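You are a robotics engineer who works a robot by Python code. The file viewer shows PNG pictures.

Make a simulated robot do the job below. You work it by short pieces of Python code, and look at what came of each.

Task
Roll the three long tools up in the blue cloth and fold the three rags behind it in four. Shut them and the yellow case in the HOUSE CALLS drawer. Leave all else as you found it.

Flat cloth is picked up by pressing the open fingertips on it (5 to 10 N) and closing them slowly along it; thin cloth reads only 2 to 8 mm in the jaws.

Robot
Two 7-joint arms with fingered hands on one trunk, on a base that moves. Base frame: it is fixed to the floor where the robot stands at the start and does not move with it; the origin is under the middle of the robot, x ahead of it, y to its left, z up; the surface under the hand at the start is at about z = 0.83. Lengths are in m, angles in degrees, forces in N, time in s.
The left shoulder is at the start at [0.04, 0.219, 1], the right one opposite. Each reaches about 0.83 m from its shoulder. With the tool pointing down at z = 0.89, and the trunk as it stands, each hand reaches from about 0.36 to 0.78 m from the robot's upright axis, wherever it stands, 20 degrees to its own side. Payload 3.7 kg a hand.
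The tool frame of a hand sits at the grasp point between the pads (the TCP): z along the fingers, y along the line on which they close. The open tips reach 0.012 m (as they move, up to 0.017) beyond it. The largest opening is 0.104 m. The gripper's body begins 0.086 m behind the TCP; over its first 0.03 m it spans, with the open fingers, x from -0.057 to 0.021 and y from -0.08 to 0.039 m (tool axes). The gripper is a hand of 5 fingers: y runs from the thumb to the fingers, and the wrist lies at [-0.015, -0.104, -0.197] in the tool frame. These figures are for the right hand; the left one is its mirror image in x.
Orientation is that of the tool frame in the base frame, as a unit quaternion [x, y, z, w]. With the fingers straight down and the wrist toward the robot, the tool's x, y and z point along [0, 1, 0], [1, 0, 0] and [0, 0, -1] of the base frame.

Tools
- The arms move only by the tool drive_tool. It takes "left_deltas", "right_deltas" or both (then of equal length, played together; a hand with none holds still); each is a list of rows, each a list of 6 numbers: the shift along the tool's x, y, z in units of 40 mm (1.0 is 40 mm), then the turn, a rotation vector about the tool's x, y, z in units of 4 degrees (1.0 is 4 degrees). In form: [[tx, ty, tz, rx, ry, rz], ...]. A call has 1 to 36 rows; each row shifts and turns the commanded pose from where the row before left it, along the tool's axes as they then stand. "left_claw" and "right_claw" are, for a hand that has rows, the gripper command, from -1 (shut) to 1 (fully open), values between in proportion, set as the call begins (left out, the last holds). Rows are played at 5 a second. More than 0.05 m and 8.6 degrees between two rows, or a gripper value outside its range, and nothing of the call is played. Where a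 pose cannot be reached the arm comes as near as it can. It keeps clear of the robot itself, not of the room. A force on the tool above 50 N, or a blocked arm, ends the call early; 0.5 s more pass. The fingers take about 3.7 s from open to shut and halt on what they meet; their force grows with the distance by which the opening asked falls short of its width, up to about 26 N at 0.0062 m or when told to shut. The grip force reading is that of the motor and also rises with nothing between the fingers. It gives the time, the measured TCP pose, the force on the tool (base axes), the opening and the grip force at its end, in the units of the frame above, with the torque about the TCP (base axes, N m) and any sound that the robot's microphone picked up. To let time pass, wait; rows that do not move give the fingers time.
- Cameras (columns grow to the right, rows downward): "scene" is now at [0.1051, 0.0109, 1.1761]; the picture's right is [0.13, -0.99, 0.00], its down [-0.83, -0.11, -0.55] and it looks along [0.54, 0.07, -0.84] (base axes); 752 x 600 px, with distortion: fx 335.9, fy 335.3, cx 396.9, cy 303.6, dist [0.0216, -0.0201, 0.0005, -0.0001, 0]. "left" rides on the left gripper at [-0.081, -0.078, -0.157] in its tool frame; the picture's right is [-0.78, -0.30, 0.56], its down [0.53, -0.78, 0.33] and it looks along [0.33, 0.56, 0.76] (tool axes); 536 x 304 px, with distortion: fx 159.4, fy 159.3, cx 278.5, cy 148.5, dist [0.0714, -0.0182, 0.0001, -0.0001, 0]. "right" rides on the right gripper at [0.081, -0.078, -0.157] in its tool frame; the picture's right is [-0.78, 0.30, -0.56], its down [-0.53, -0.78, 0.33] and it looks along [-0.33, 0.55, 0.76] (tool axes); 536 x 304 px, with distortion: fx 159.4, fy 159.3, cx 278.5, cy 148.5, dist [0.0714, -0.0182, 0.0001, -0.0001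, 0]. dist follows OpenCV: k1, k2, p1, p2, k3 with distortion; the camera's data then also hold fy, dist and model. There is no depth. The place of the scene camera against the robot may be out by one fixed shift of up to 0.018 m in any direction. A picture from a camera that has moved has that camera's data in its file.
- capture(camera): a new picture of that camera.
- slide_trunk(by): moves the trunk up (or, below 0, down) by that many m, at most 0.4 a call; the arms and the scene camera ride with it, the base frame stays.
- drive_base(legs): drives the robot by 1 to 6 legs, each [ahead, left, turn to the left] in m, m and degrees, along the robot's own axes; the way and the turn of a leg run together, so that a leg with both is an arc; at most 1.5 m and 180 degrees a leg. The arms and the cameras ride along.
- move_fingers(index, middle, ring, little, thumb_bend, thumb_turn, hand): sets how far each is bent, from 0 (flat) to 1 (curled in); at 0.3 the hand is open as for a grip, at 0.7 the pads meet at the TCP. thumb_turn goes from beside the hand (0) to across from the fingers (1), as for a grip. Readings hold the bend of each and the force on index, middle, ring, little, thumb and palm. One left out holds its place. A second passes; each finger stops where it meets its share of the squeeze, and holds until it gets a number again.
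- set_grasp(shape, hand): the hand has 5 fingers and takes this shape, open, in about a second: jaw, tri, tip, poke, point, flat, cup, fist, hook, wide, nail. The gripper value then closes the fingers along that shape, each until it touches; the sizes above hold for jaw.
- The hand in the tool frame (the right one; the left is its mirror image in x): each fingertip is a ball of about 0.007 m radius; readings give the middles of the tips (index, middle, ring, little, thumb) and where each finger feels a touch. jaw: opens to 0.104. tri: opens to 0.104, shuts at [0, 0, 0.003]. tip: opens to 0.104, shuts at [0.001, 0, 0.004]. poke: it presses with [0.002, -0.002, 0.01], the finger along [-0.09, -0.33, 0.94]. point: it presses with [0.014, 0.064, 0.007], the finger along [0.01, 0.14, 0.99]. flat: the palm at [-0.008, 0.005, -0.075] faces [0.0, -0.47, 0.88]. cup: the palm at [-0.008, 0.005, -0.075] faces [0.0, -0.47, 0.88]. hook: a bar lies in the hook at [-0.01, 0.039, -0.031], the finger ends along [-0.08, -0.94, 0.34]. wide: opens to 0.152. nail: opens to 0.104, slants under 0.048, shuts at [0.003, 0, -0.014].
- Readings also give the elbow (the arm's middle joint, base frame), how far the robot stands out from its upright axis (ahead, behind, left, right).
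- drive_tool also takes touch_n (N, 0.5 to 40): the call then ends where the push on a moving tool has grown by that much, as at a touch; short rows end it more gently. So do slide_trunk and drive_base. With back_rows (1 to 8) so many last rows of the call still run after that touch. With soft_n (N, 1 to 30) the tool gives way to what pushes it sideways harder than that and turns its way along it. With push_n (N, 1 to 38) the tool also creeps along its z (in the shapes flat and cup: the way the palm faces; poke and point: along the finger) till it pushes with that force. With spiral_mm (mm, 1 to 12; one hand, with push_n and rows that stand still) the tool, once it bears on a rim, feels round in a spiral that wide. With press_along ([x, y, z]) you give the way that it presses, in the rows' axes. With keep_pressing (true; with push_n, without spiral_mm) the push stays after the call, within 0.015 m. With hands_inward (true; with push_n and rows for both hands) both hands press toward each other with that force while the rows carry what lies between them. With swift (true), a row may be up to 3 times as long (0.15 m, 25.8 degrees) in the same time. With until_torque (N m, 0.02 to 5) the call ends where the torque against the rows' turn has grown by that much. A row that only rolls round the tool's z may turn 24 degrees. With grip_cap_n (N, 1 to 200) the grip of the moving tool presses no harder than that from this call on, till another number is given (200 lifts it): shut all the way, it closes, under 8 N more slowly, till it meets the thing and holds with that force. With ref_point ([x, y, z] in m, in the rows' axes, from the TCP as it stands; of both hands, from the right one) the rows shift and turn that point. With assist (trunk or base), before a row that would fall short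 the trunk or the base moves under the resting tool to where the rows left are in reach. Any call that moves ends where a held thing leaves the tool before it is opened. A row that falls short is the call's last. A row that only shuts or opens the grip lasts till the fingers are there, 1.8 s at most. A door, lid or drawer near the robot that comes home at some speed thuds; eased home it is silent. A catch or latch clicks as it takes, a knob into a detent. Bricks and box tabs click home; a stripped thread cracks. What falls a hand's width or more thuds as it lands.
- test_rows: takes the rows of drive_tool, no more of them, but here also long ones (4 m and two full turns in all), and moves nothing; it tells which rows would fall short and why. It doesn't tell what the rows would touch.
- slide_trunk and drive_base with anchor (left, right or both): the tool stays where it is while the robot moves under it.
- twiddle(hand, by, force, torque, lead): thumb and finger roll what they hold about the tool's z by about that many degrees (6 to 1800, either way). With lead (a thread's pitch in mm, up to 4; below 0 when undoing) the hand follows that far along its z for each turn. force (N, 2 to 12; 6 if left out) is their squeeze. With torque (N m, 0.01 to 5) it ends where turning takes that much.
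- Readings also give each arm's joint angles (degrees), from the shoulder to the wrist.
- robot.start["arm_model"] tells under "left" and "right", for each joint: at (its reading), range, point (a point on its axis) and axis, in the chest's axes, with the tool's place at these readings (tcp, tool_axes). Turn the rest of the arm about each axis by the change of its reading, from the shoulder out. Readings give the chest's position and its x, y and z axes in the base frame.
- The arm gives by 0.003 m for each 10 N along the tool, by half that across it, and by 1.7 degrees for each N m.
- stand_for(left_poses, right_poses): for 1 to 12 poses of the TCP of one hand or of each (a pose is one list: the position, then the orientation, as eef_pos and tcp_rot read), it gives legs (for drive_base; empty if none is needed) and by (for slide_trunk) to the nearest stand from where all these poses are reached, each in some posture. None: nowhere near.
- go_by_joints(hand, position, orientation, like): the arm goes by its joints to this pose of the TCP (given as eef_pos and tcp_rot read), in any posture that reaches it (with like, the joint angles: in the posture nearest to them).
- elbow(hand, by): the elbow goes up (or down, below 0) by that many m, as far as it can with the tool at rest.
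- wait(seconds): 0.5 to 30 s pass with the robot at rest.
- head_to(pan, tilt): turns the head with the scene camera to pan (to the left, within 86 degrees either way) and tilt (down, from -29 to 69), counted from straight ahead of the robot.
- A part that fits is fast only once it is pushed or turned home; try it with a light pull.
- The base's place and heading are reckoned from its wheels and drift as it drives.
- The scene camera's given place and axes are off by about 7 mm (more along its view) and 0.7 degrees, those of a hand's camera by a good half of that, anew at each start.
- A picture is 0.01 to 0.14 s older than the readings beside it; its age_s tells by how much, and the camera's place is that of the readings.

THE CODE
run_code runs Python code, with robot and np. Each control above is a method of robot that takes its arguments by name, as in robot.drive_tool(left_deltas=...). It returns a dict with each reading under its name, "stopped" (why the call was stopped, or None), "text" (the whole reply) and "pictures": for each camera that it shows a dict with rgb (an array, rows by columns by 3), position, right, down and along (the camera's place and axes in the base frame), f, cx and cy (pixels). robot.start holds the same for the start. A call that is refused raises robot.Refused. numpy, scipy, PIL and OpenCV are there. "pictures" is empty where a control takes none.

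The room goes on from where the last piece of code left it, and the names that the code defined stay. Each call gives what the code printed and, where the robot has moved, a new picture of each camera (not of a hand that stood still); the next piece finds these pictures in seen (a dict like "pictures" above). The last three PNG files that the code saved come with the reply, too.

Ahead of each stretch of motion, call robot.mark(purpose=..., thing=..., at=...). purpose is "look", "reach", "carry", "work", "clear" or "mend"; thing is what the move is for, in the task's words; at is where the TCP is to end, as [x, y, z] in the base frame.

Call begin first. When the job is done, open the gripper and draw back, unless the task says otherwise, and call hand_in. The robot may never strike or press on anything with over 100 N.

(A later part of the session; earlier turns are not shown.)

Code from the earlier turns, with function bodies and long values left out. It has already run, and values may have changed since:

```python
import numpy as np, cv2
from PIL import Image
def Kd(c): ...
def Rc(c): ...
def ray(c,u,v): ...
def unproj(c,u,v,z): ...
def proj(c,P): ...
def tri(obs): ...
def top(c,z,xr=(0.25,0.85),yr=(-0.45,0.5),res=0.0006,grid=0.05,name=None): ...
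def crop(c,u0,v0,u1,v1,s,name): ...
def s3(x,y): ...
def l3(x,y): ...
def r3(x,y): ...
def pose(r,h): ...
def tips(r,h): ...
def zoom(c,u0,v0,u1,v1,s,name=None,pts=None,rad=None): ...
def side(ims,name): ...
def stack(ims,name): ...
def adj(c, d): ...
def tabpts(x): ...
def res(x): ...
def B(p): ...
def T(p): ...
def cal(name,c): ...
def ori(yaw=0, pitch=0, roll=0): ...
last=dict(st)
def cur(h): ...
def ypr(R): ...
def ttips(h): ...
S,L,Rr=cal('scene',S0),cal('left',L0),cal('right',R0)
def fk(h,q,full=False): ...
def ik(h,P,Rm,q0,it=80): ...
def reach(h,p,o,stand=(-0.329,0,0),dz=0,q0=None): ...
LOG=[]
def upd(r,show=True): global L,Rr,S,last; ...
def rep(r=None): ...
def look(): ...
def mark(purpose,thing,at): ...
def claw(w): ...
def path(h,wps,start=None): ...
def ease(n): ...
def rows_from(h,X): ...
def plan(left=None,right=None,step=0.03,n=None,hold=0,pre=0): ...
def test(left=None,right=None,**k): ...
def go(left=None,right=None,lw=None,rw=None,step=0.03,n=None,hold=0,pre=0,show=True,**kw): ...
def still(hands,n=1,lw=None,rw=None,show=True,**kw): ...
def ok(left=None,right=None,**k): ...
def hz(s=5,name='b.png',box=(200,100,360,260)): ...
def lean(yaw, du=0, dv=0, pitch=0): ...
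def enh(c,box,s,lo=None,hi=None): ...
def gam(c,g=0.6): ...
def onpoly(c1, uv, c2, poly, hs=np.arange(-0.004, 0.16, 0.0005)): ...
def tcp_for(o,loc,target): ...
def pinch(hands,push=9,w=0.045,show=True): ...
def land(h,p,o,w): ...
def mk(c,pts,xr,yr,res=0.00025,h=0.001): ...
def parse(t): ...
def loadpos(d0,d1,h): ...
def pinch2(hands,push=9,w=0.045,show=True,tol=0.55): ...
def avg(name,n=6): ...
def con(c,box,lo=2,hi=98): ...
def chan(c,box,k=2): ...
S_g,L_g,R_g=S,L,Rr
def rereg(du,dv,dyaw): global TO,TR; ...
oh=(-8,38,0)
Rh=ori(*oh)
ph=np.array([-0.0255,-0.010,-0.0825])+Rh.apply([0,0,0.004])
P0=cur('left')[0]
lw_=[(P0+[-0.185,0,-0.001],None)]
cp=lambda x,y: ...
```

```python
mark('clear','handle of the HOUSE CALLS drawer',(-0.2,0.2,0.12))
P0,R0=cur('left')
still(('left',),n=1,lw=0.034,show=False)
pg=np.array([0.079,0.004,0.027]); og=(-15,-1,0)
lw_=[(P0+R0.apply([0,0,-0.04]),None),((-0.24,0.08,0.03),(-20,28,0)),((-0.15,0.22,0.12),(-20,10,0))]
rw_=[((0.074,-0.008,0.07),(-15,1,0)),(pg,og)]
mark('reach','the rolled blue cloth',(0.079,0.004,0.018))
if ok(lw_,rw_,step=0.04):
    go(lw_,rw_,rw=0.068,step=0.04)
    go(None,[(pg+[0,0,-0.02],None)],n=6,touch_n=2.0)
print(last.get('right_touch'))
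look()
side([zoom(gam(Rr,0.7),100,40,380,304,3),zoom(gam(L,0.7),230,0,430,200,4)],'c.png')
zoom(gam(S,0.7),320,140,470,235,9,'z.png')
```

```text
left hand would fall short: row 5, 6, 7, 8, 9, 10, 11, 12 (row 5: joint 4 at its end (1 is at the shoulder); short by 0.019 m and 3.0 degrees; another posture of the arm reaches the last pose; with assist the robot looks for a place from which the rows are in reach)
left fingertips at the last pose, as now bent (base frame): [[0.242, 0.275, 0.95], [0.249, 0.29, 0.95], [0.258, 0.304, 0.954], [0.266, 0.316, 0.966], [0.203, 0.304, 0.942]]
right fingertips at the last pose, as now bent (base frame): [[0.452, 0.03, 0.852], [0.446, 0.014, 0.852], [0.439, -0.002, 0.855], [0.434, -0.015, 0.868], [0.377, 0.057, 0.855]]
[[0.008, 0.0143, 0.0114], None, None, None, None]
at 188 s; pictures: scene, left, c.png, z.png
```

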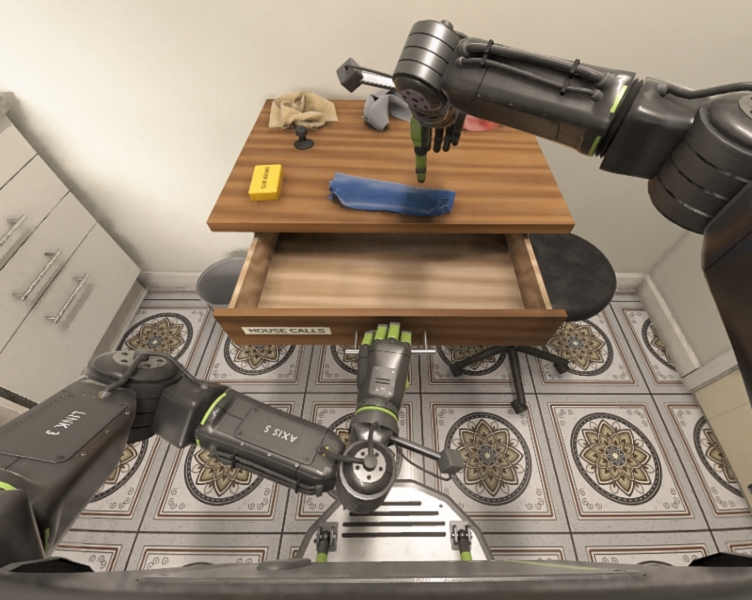

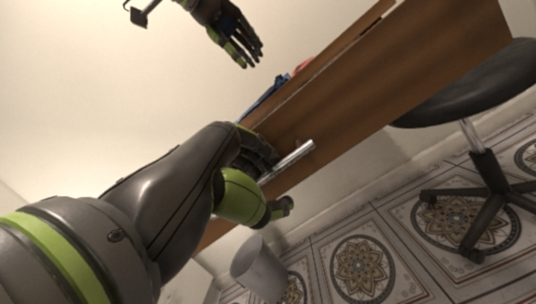

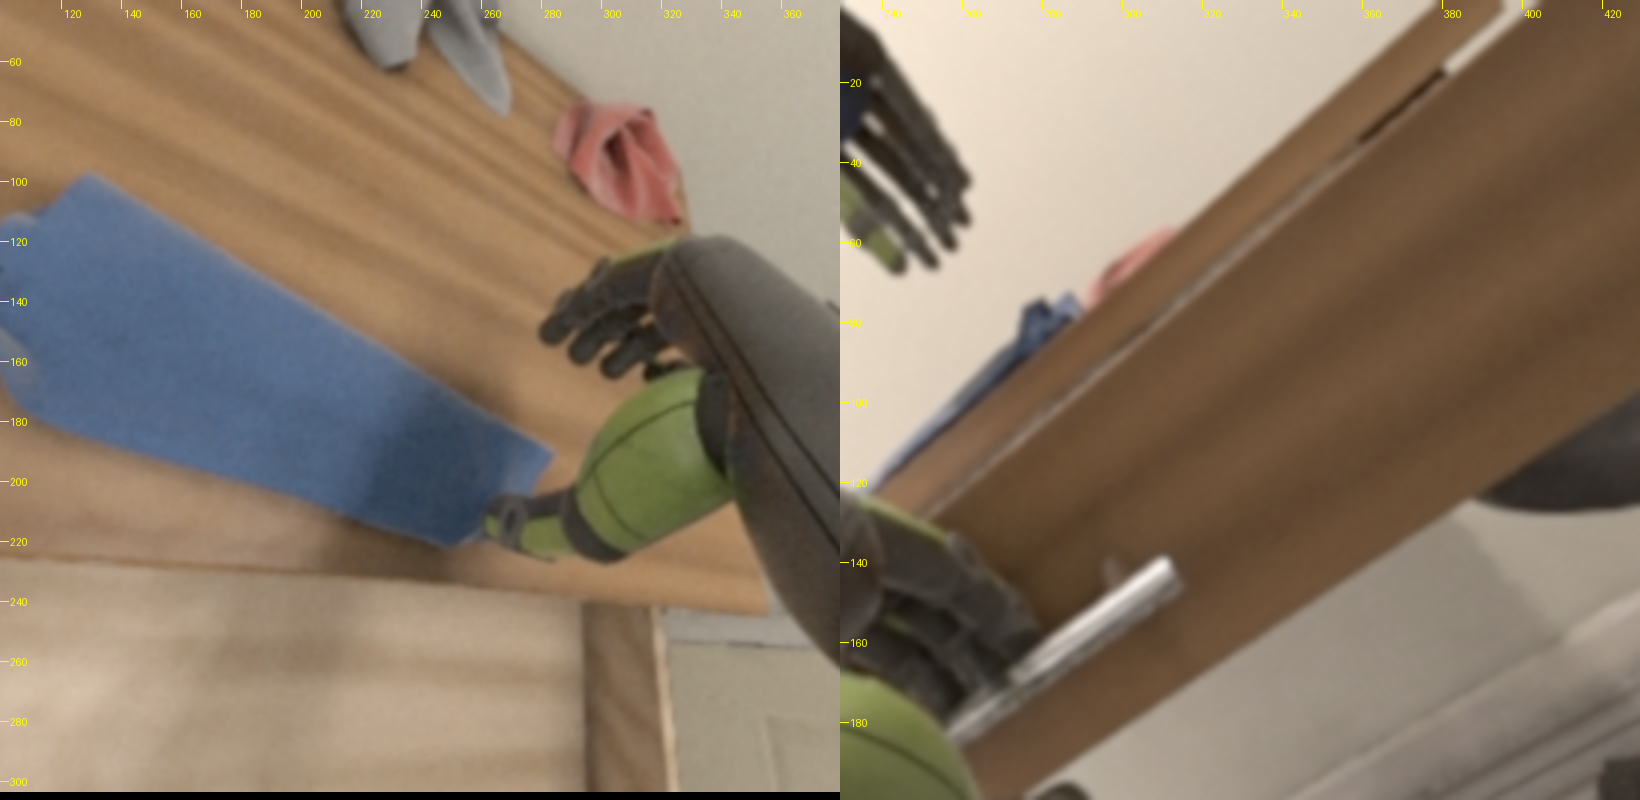

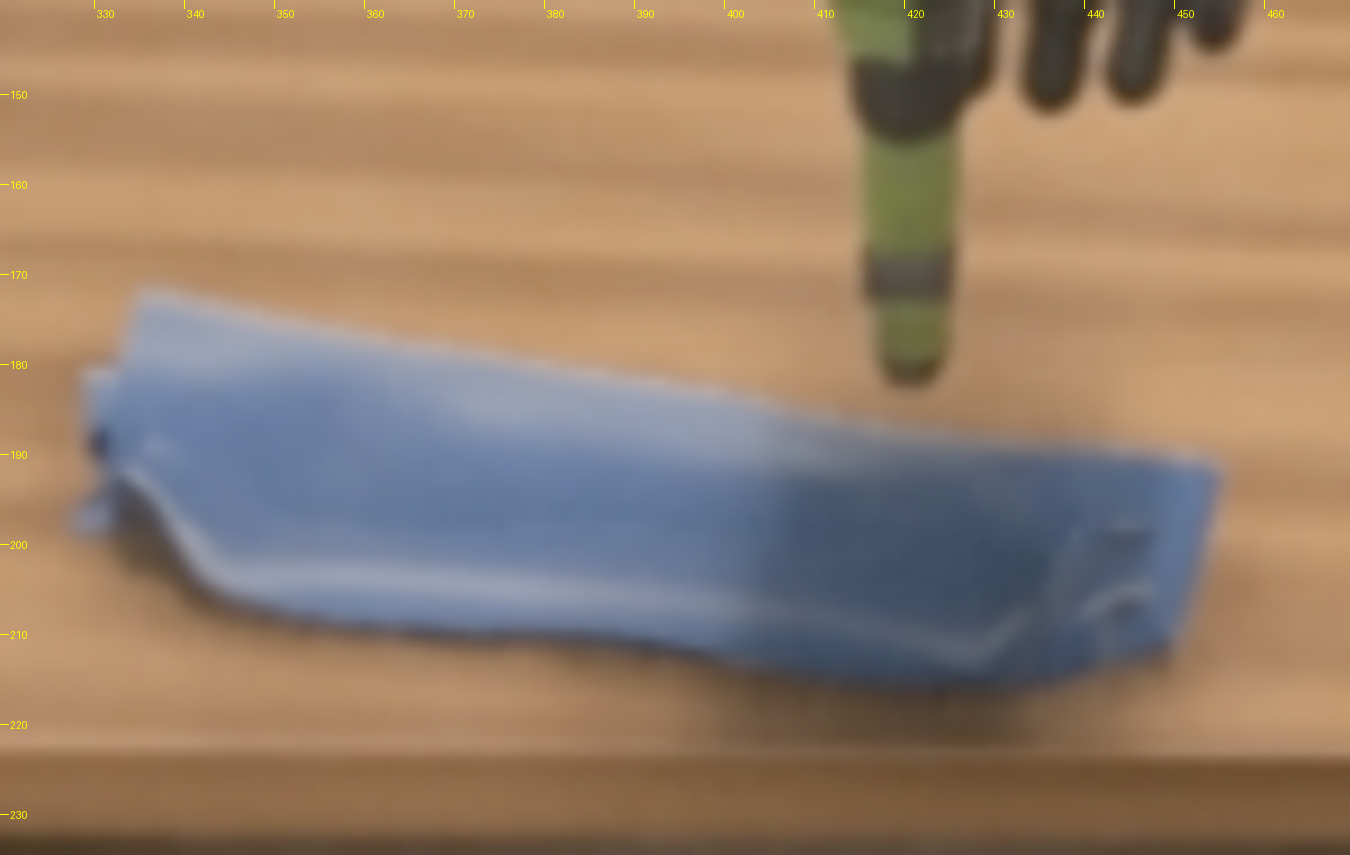

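```python
P0,R0=cur('left')
pg=np.array([0.082,0.004,0.028]); og=(-15,-1,0)
lw_=[(P0+R0.apply([0,0,-0.035]),(-12,34,0)),((-0.225,0.06,0.02),(-28,14,0)),((-0.14,0.20,0.11),(-30,4,0))]
rw_=[((0.076,-0.008,0.07),(-15,1,0)),(pg,og)]
mark('reach','the rolled blue cloth',(0.082,0.004,0.018))
if ok(lw_,rw_,step=0.04):
    go(lw_,rw_,rw=0.062,step=0.04)
    go(None,[(pg+[0,0,-0.02],None)],n=6,touch_n=2.0)
    print(last.get('right_touch'))
look()
side([zoom(gam(Rr,0.7),100,40,380,304,3),zoom(gam(L,0.7),230,0,430,200,4)],'c.png')
zoom(gam(S,0.7),320,140,470,235,9,'z.png')
```

```text
t192.4 L [-0.1404  0.2002  0.1096] [-29.9   4.2   0. ] F [0.  0.3 0. ] w 0.0324 g 0.0 ff [0.0, 0.0, 0.0, 0.0, 0.0, 0.1] q [ 92  66 -84 122  75 -60  30]
 t192.4 R [0.0827 0.0052 0.0283] [-15.   -0.8  -0.2] F [ 0.4  0.1 -0.2] w 0.0624 g 0.0 ff [0.0, 0.0, 0.0, 0.0, 0.0, 0.0] q [ 87  -6 -89  37  55 -70  64]
   left joints allow a turn about the tool's z of : [190.0, -140.0]
   right joints allow a turn about the tool's z of : [10.0, -60.0]
STOPPED: stopped in row 5 (right hand): the force on the tool changed by as much as was asked; the commanded pose now lies on the row's line, as far along as the tool got
 t194.0 L [-0.1403  0.2001  0.1095] [-29.9   4.2   0. ] F [0.5 0.2 0. ] w 0.0324 g 0.0 ff [0.1, 0.1, 0.0, 0.0, 0.0, 0.0] q [ 92  66 -84 122  75 -60  30]
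 t194.0 R [0.0821 0.0045 0.0163] [-15.   -0.9  -0.1] F [0.1 0.  0.6] w 0.0624 g 0.1 ff [0.1, 0.2, 0.1, 0.0, 0.1, 0.0] q [ 86  -6 -89  36  54 -69  64]
   right joints allow a turn about the tool's z of : [10.0, -60.0]
   stopped in row 5 (right hand) : the force on the tool changed by as much as was asked; the commanded pose now lies on the row's line, as far along as the tool got
[[0.008, 0.0143, 0.0114], None, None, None, None]
at 194 s; pictures: scene, right, left, c.png, z.png
```

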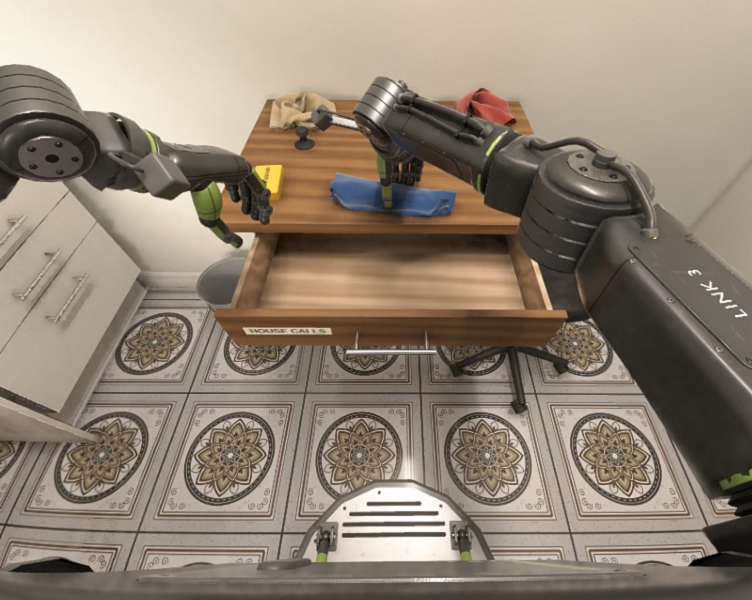

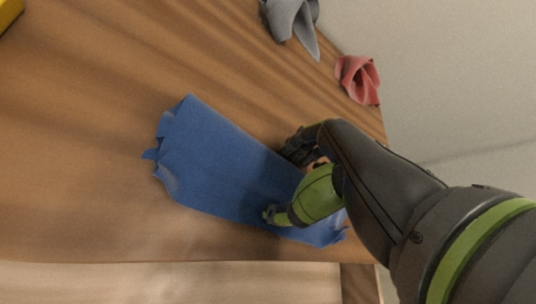

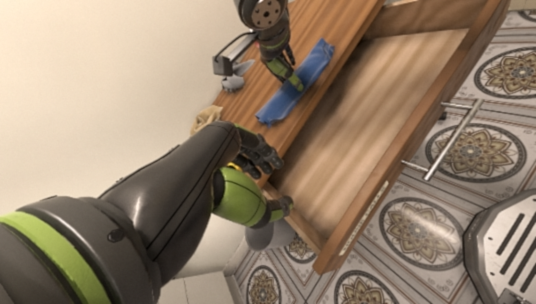

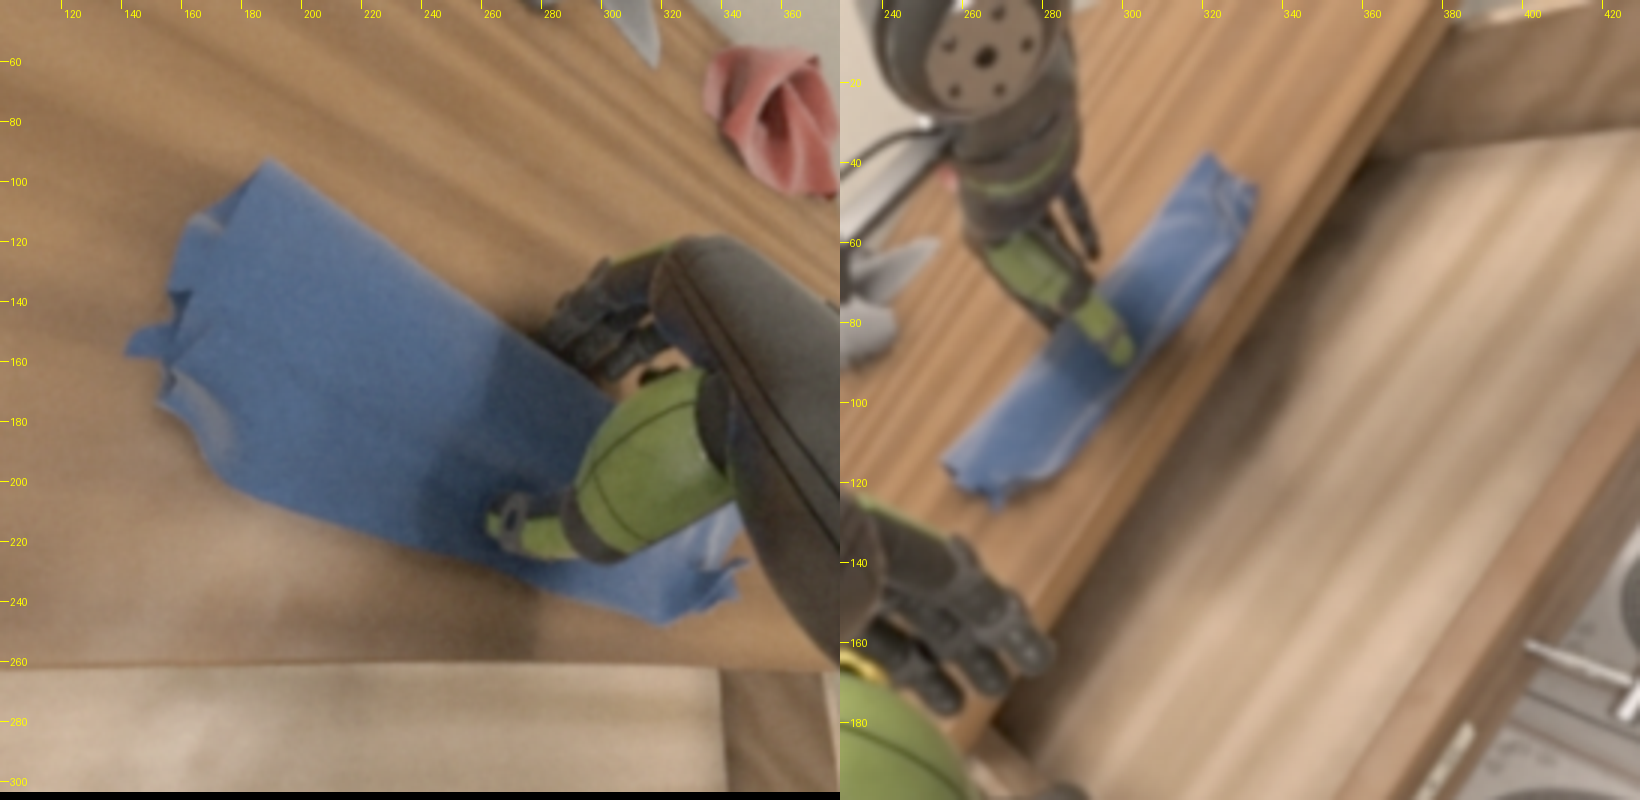

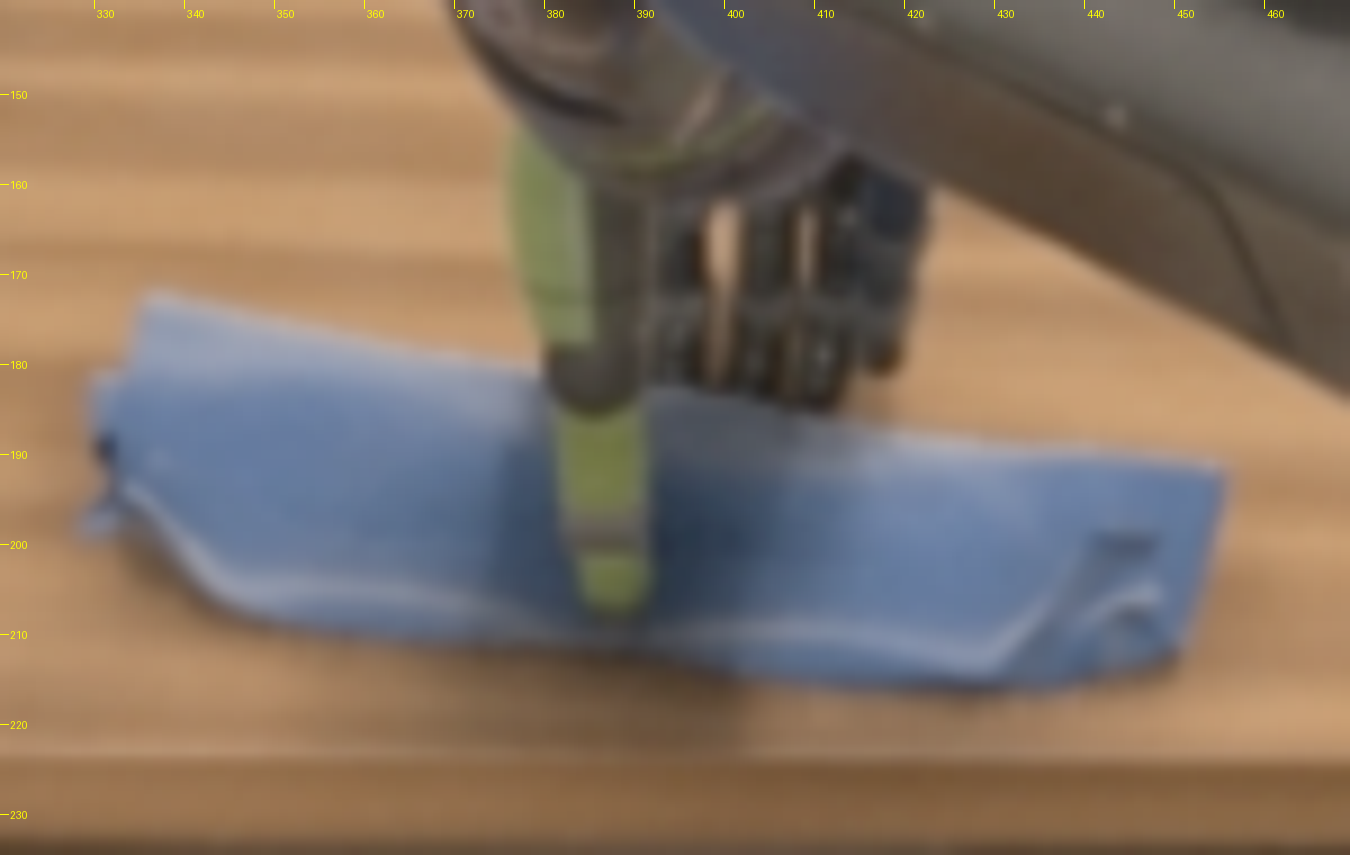

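```python
P0=cur('right')[0]
go(None,[(P0+[0,0,0.0012],None)],rw=0,n=2,hold=8,grip_cap_n=16)
print(last['right_fingertips'],last.get('right_touch'))
look()
side([zoom(gam(Rr,0.7),100,40,380,304,3),zoom(gam(L,0.7),230,0,430,200,4)],'c.png')
zoom(gam(S,0.7),320,140,470,235,9,'z.png')
```

```text
t197.7 L [-0.1406  0.2001  0.1098] [-29.9   4.3  -0. ] F [0.5 0.2 0.1] w 0.0324 g 0.0 ff [0.0, 0.0, 0.0, 0.0, 0.0, 0.0] q [ 92  66 -84 122  75 -60  30]
 t197.7 R [0.0827 0.0044 0.0207] [-15.   -0.8  -0.2] F [ 0.3 -0.2  6.1] w 0.017 g 15.4 ff [1.5, 0.0, 0.1, 0.1, 0.0, 0.0] q [ 86  -6 -89  36  54 -69  64]
   left_mean force : [0.45, 0.15, 0.05]
   right_mean force : [0.39, -0.18, 4.82]
   right_touch : [[0.0059, 0.007, 0.0049], None, None, None, None]
   right joints allow a turn about the tool's z of : [10.0, -60.0]
[[0.0046, 0.012, 0.0036], [-0.0107, 0.0127, 0.0025], [-0.0282, 0.0068, 0.0008], [-0.0417, 0.0329, -0.0119], [0.0022, -0.0149, 0.0024]] [[0.0059, 0.007, 0.0049], None, None, None, None]
at 198 s; pictures: scene, right, c.png, z.png
```

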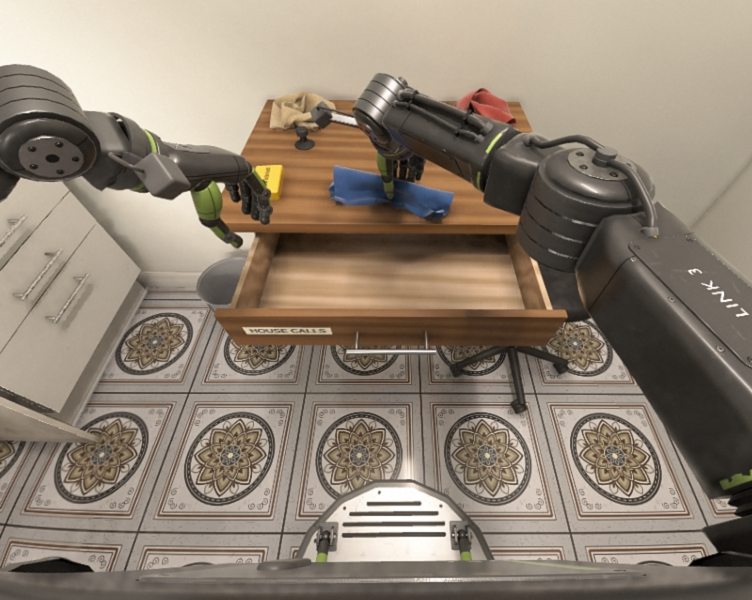

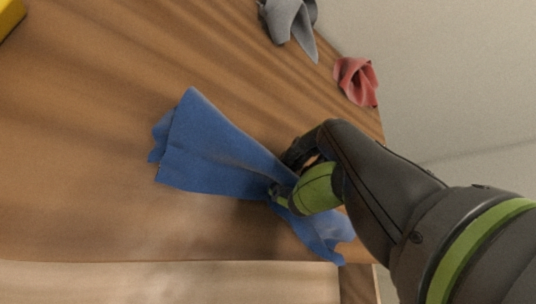

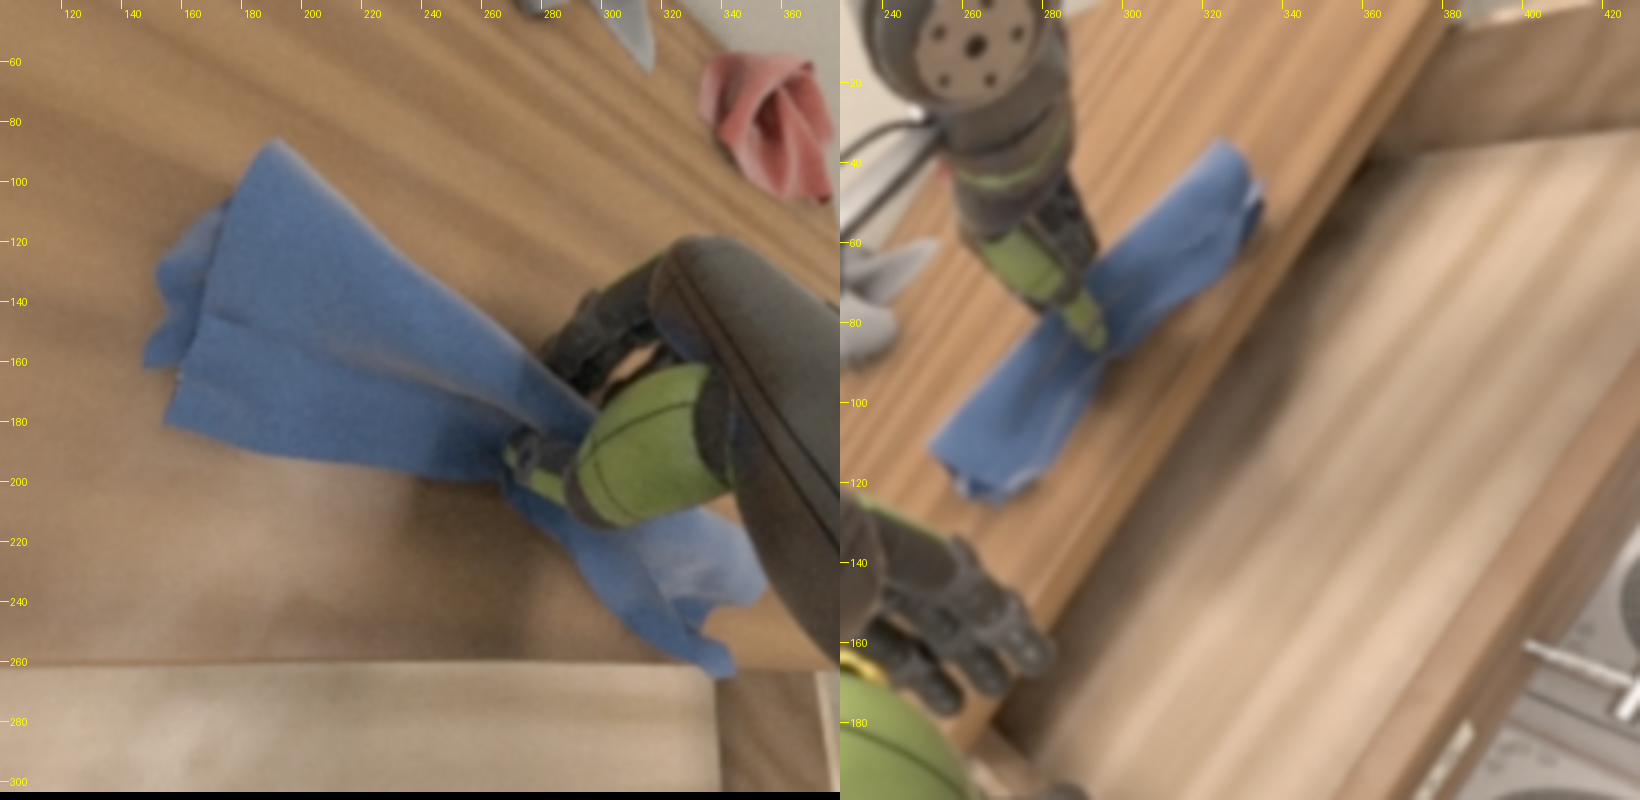

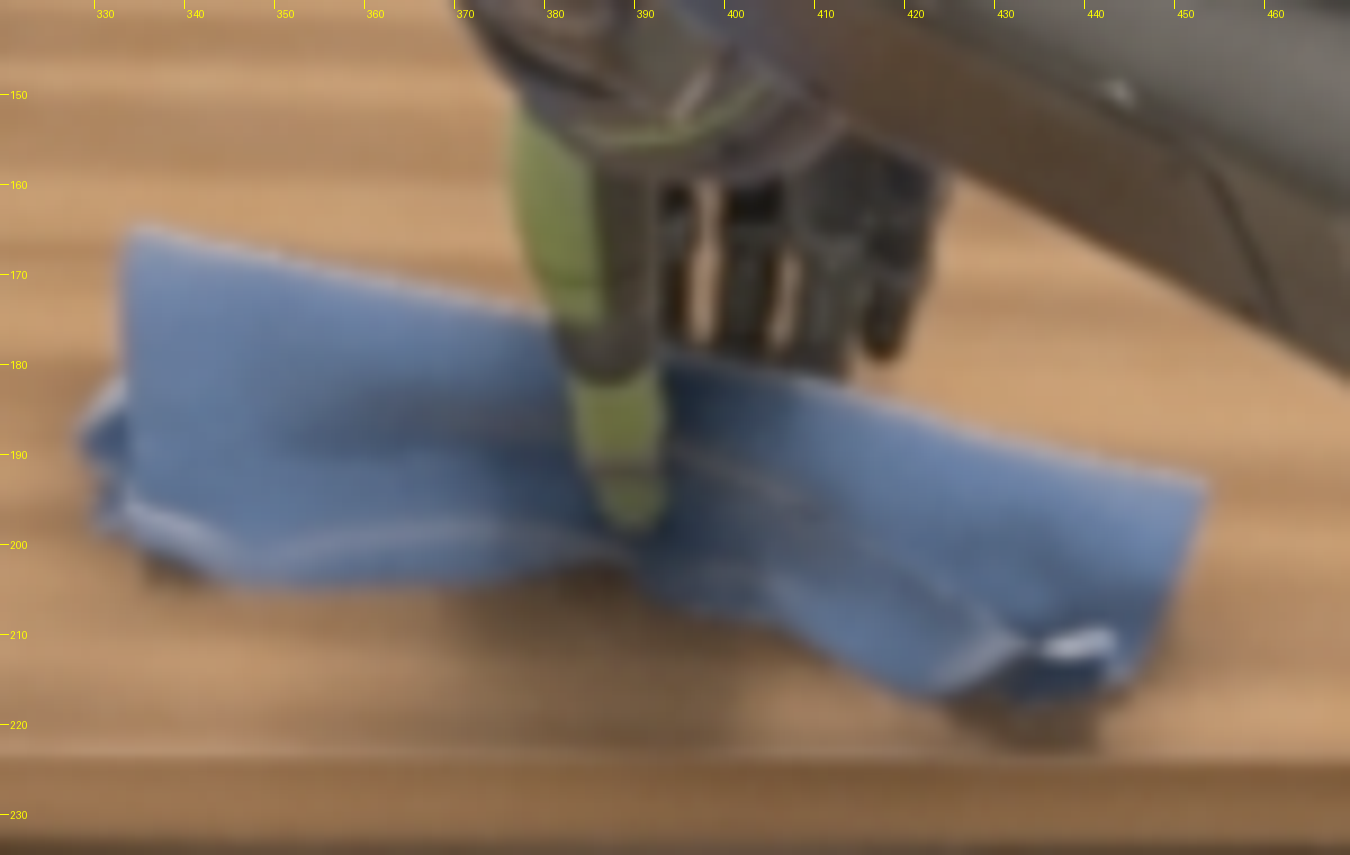

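```python
P0=cur('right')[0]
mark('carry','the rolled blue cloth',(-0.10,-0.13,-0.09))
go(None,[(P0+[0,0,0.028],(-15,2,0))],step=0.008,hold=3)
print(last['right_fingertips'],last.get('right_touch'),last['right_wrist_torque'])
look()
side([zoom(gam(Rr,0.7),100,40,380,304,3),zoom(gam(L,0.7),230,0,430,200,4)],'c.png')
zoom(gam(S,0.7),320,140,470,235,9,'z.png')
for d in [parse(t) for t in LOG[-6:]]: print(d['t'],d['right_wrist_force'],d['right_wrist_torque'])
```

```text
t200.2 L [-0.1402  0.2002  0.1096] [-29.9   4.2   0. ] F [ 0.2  0.3 -0.1] w 0.0324 g 0.0 ff [0.1, 0.0, 0.1, 0.0, 0.1, 0.1] q [ 92  66 -84 122  75 -60  30]
 t200.2 R [0.0826 0.0045 0.0455] [-15.    1.7   0.1] F [-0.   0.1 -0.6] w 0.0081 g 15.9 ff [0.9, 0.4, 0.7, 0.0, 0.0, 0.1] q [ 88  -4 -89  42  52 -71  67]
   left_mean force : [0.43, 0.48, -0.04]
   right_mean force : [0.2, 0.08, -0.73]
   right_touch : [[0.0072, 0.0056, 0.0], [-0.01, 0.0048, 0.0017], [-0.0273, 0.0022, -0.0023], None, None]
   right joints allow a turn about the tool's z of : [20.0, -70.0]
[[0.0063, 0.0089, 0.0043], [-0.0113, 0.0092, 0.0033], [-0.0268, 0.0076, -0.0004], [-0.0417, 0.0277, -0.0121], [0.0013, -0.0137, 0.003]] [[0.0072, 0.0056, 0.0], [-0.01, 0.0048, 0.0017], [-0.0273, 0.0022, -0.0023], None, None] [0.0, 0.02, -0.01]
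186.8 [0.1, 0.0, 0.1] [-0.01, 0.02, -0.01]
188.5 [0.2, 0.0, 0.0] [-0.01, 0.02, -0.01]
192.4 [0.4, 0.0, -0.2] [0.0, 0.04, -0.01]
194.0 [0.1, 0.0, 0.6] [0.0, 0.03, -0.01]
197.7 [0.3, -0.3, 6.1] [-0.02, 0.03, 0.02]
200.2 [0.0, 0.1, -0.6] [0.0, 0.02, -0.01]
at 200 s; pictures: scene, right, c.png, z.png
```

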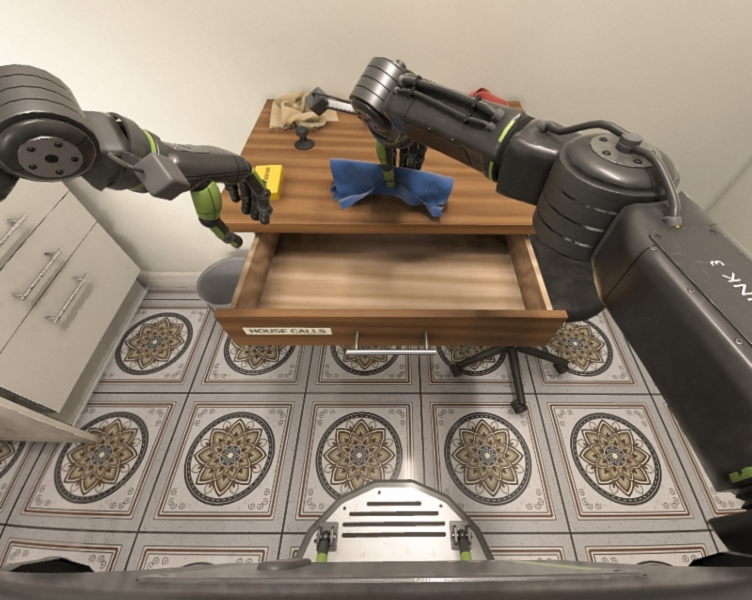

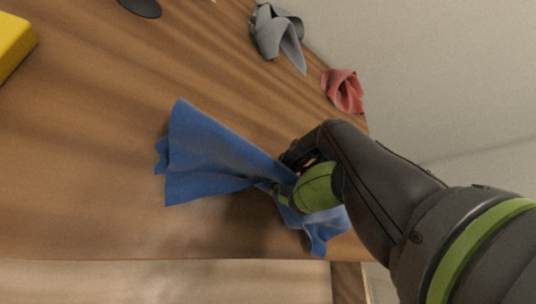

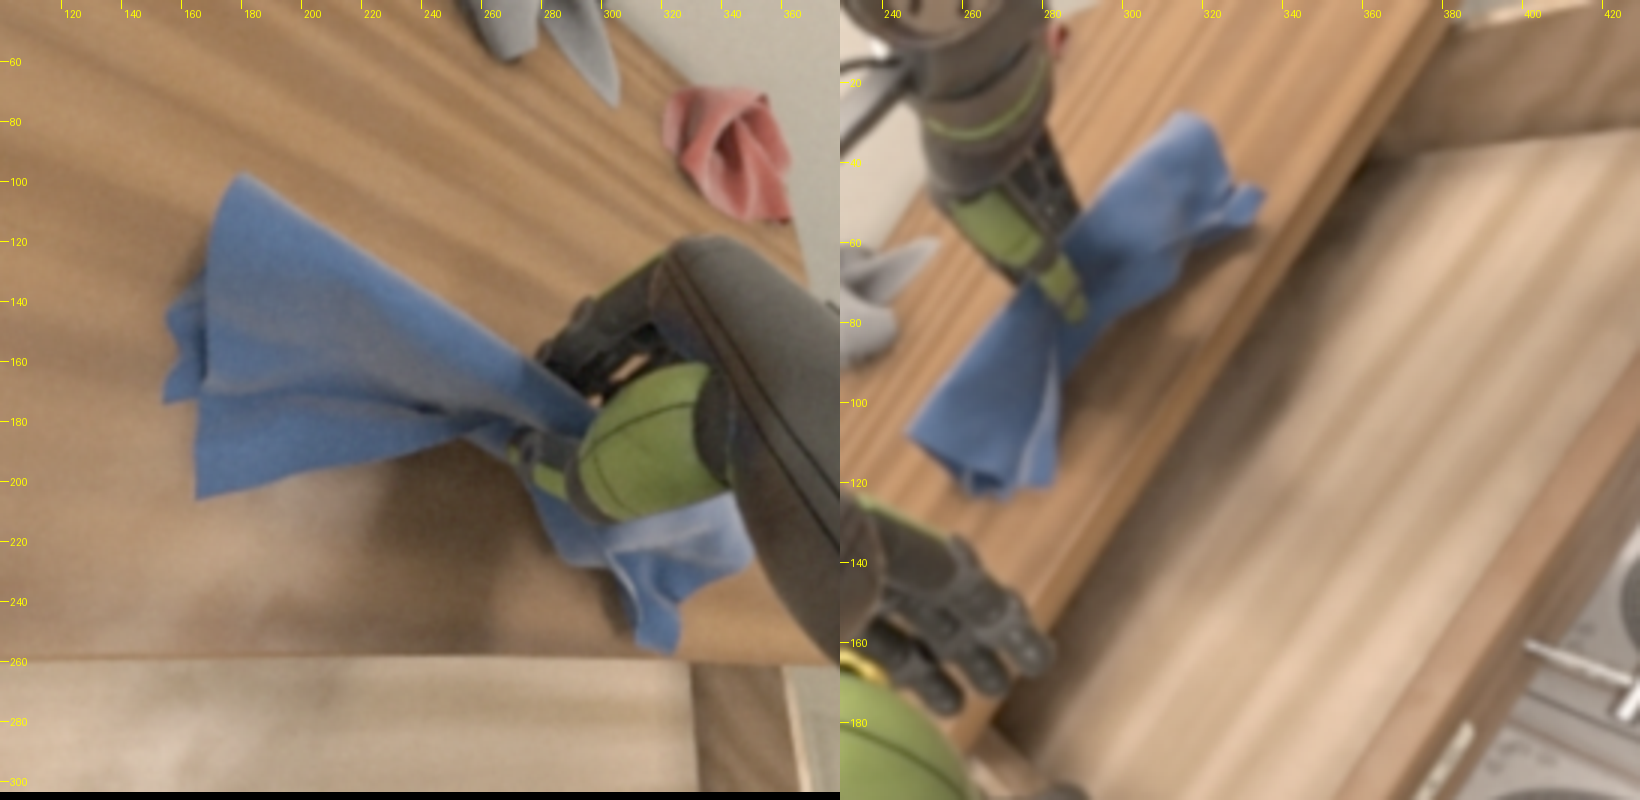

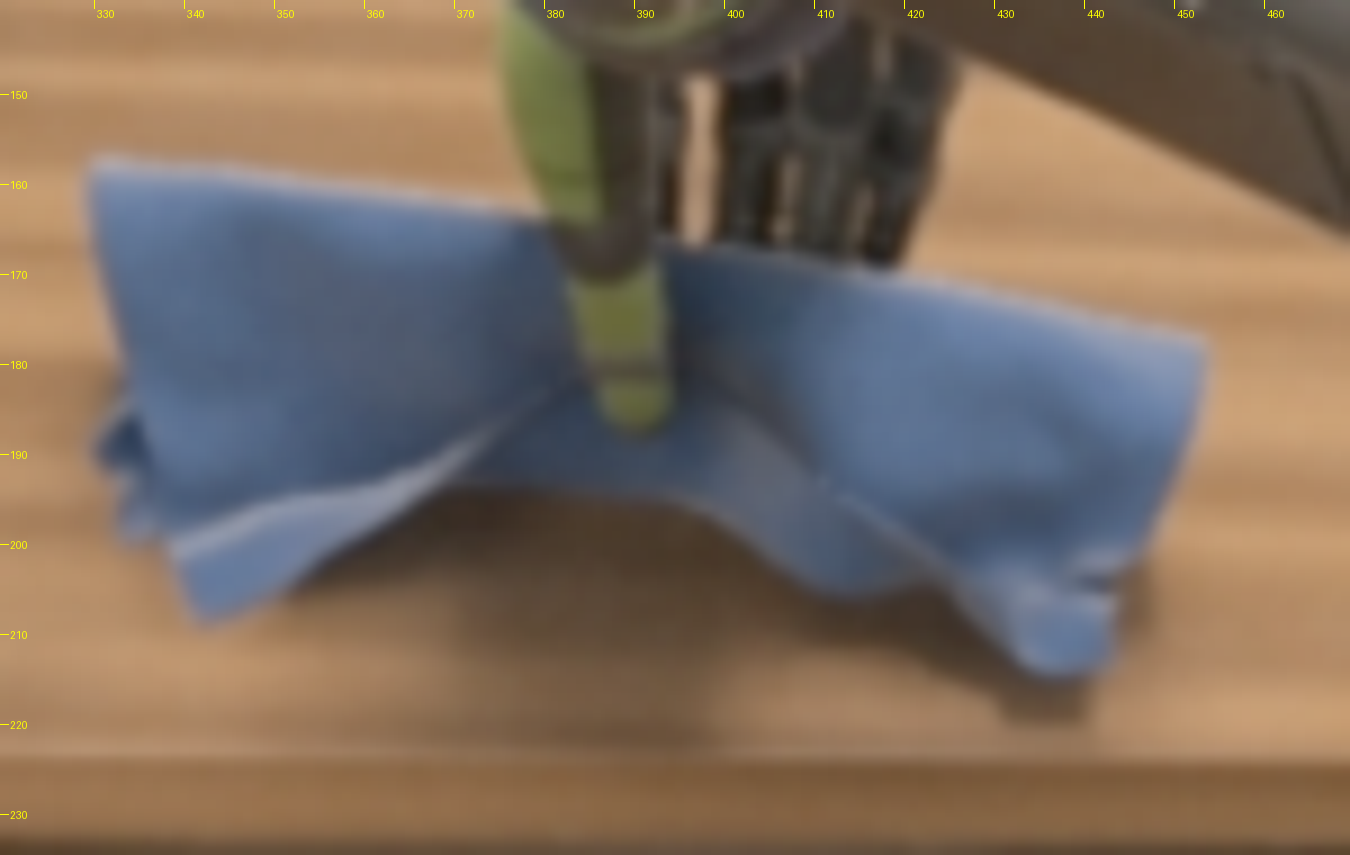

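```python
mark('mend','the rolled blue cloth',(0.13,0.0,0.018))
r=robot.drive_base(legs=[[0.135,0,0]],anchor='right'); upd(r); print(T(np.r_[last['robot x, y, heading'][:2],0]))
look()
top(S,0,(-0.1,0.55),(-0.42,0.42),0.0006,0.05,'t.png')
side([zoom(gam(Rr,0.7),100,40,380,304,3),zoom(gam(L,0.7),260,40,500,240,4)],'c.png')
```

```text
t204.2 L [-0.0036  0.1998  0.1097] [-29.9   4.2   0. ] F [ 0.3  0.5 -0.1] w 0.0324 g 0.0 ff [0.0, 0.0, 0.0, 0.0, 0.0, 0.0] q [ 92  66 -84 122  76 -60  30]
 t204.2 R [0.0835 0.0038 0.0458] [-15.1   1.9  -0.3] F [ 1.9 -0.4  1.6] w 0.0051 g 16.0 ff [1.4, 1.3, 1.6, 0.1, 0.1, 0.1] q [ 89  12 -91  89  50 -90  93]
   right_touch : [[0.0077, 0.0062, -0.0007], [-0.0114, 0.0023, 0.0022], [-0.027, 0.0013, -0.0023], None, None]
[-0.4657 -0.0028 -0.83  ]
at 204 s; pictures: scene, right, left, t.png, c.png
```

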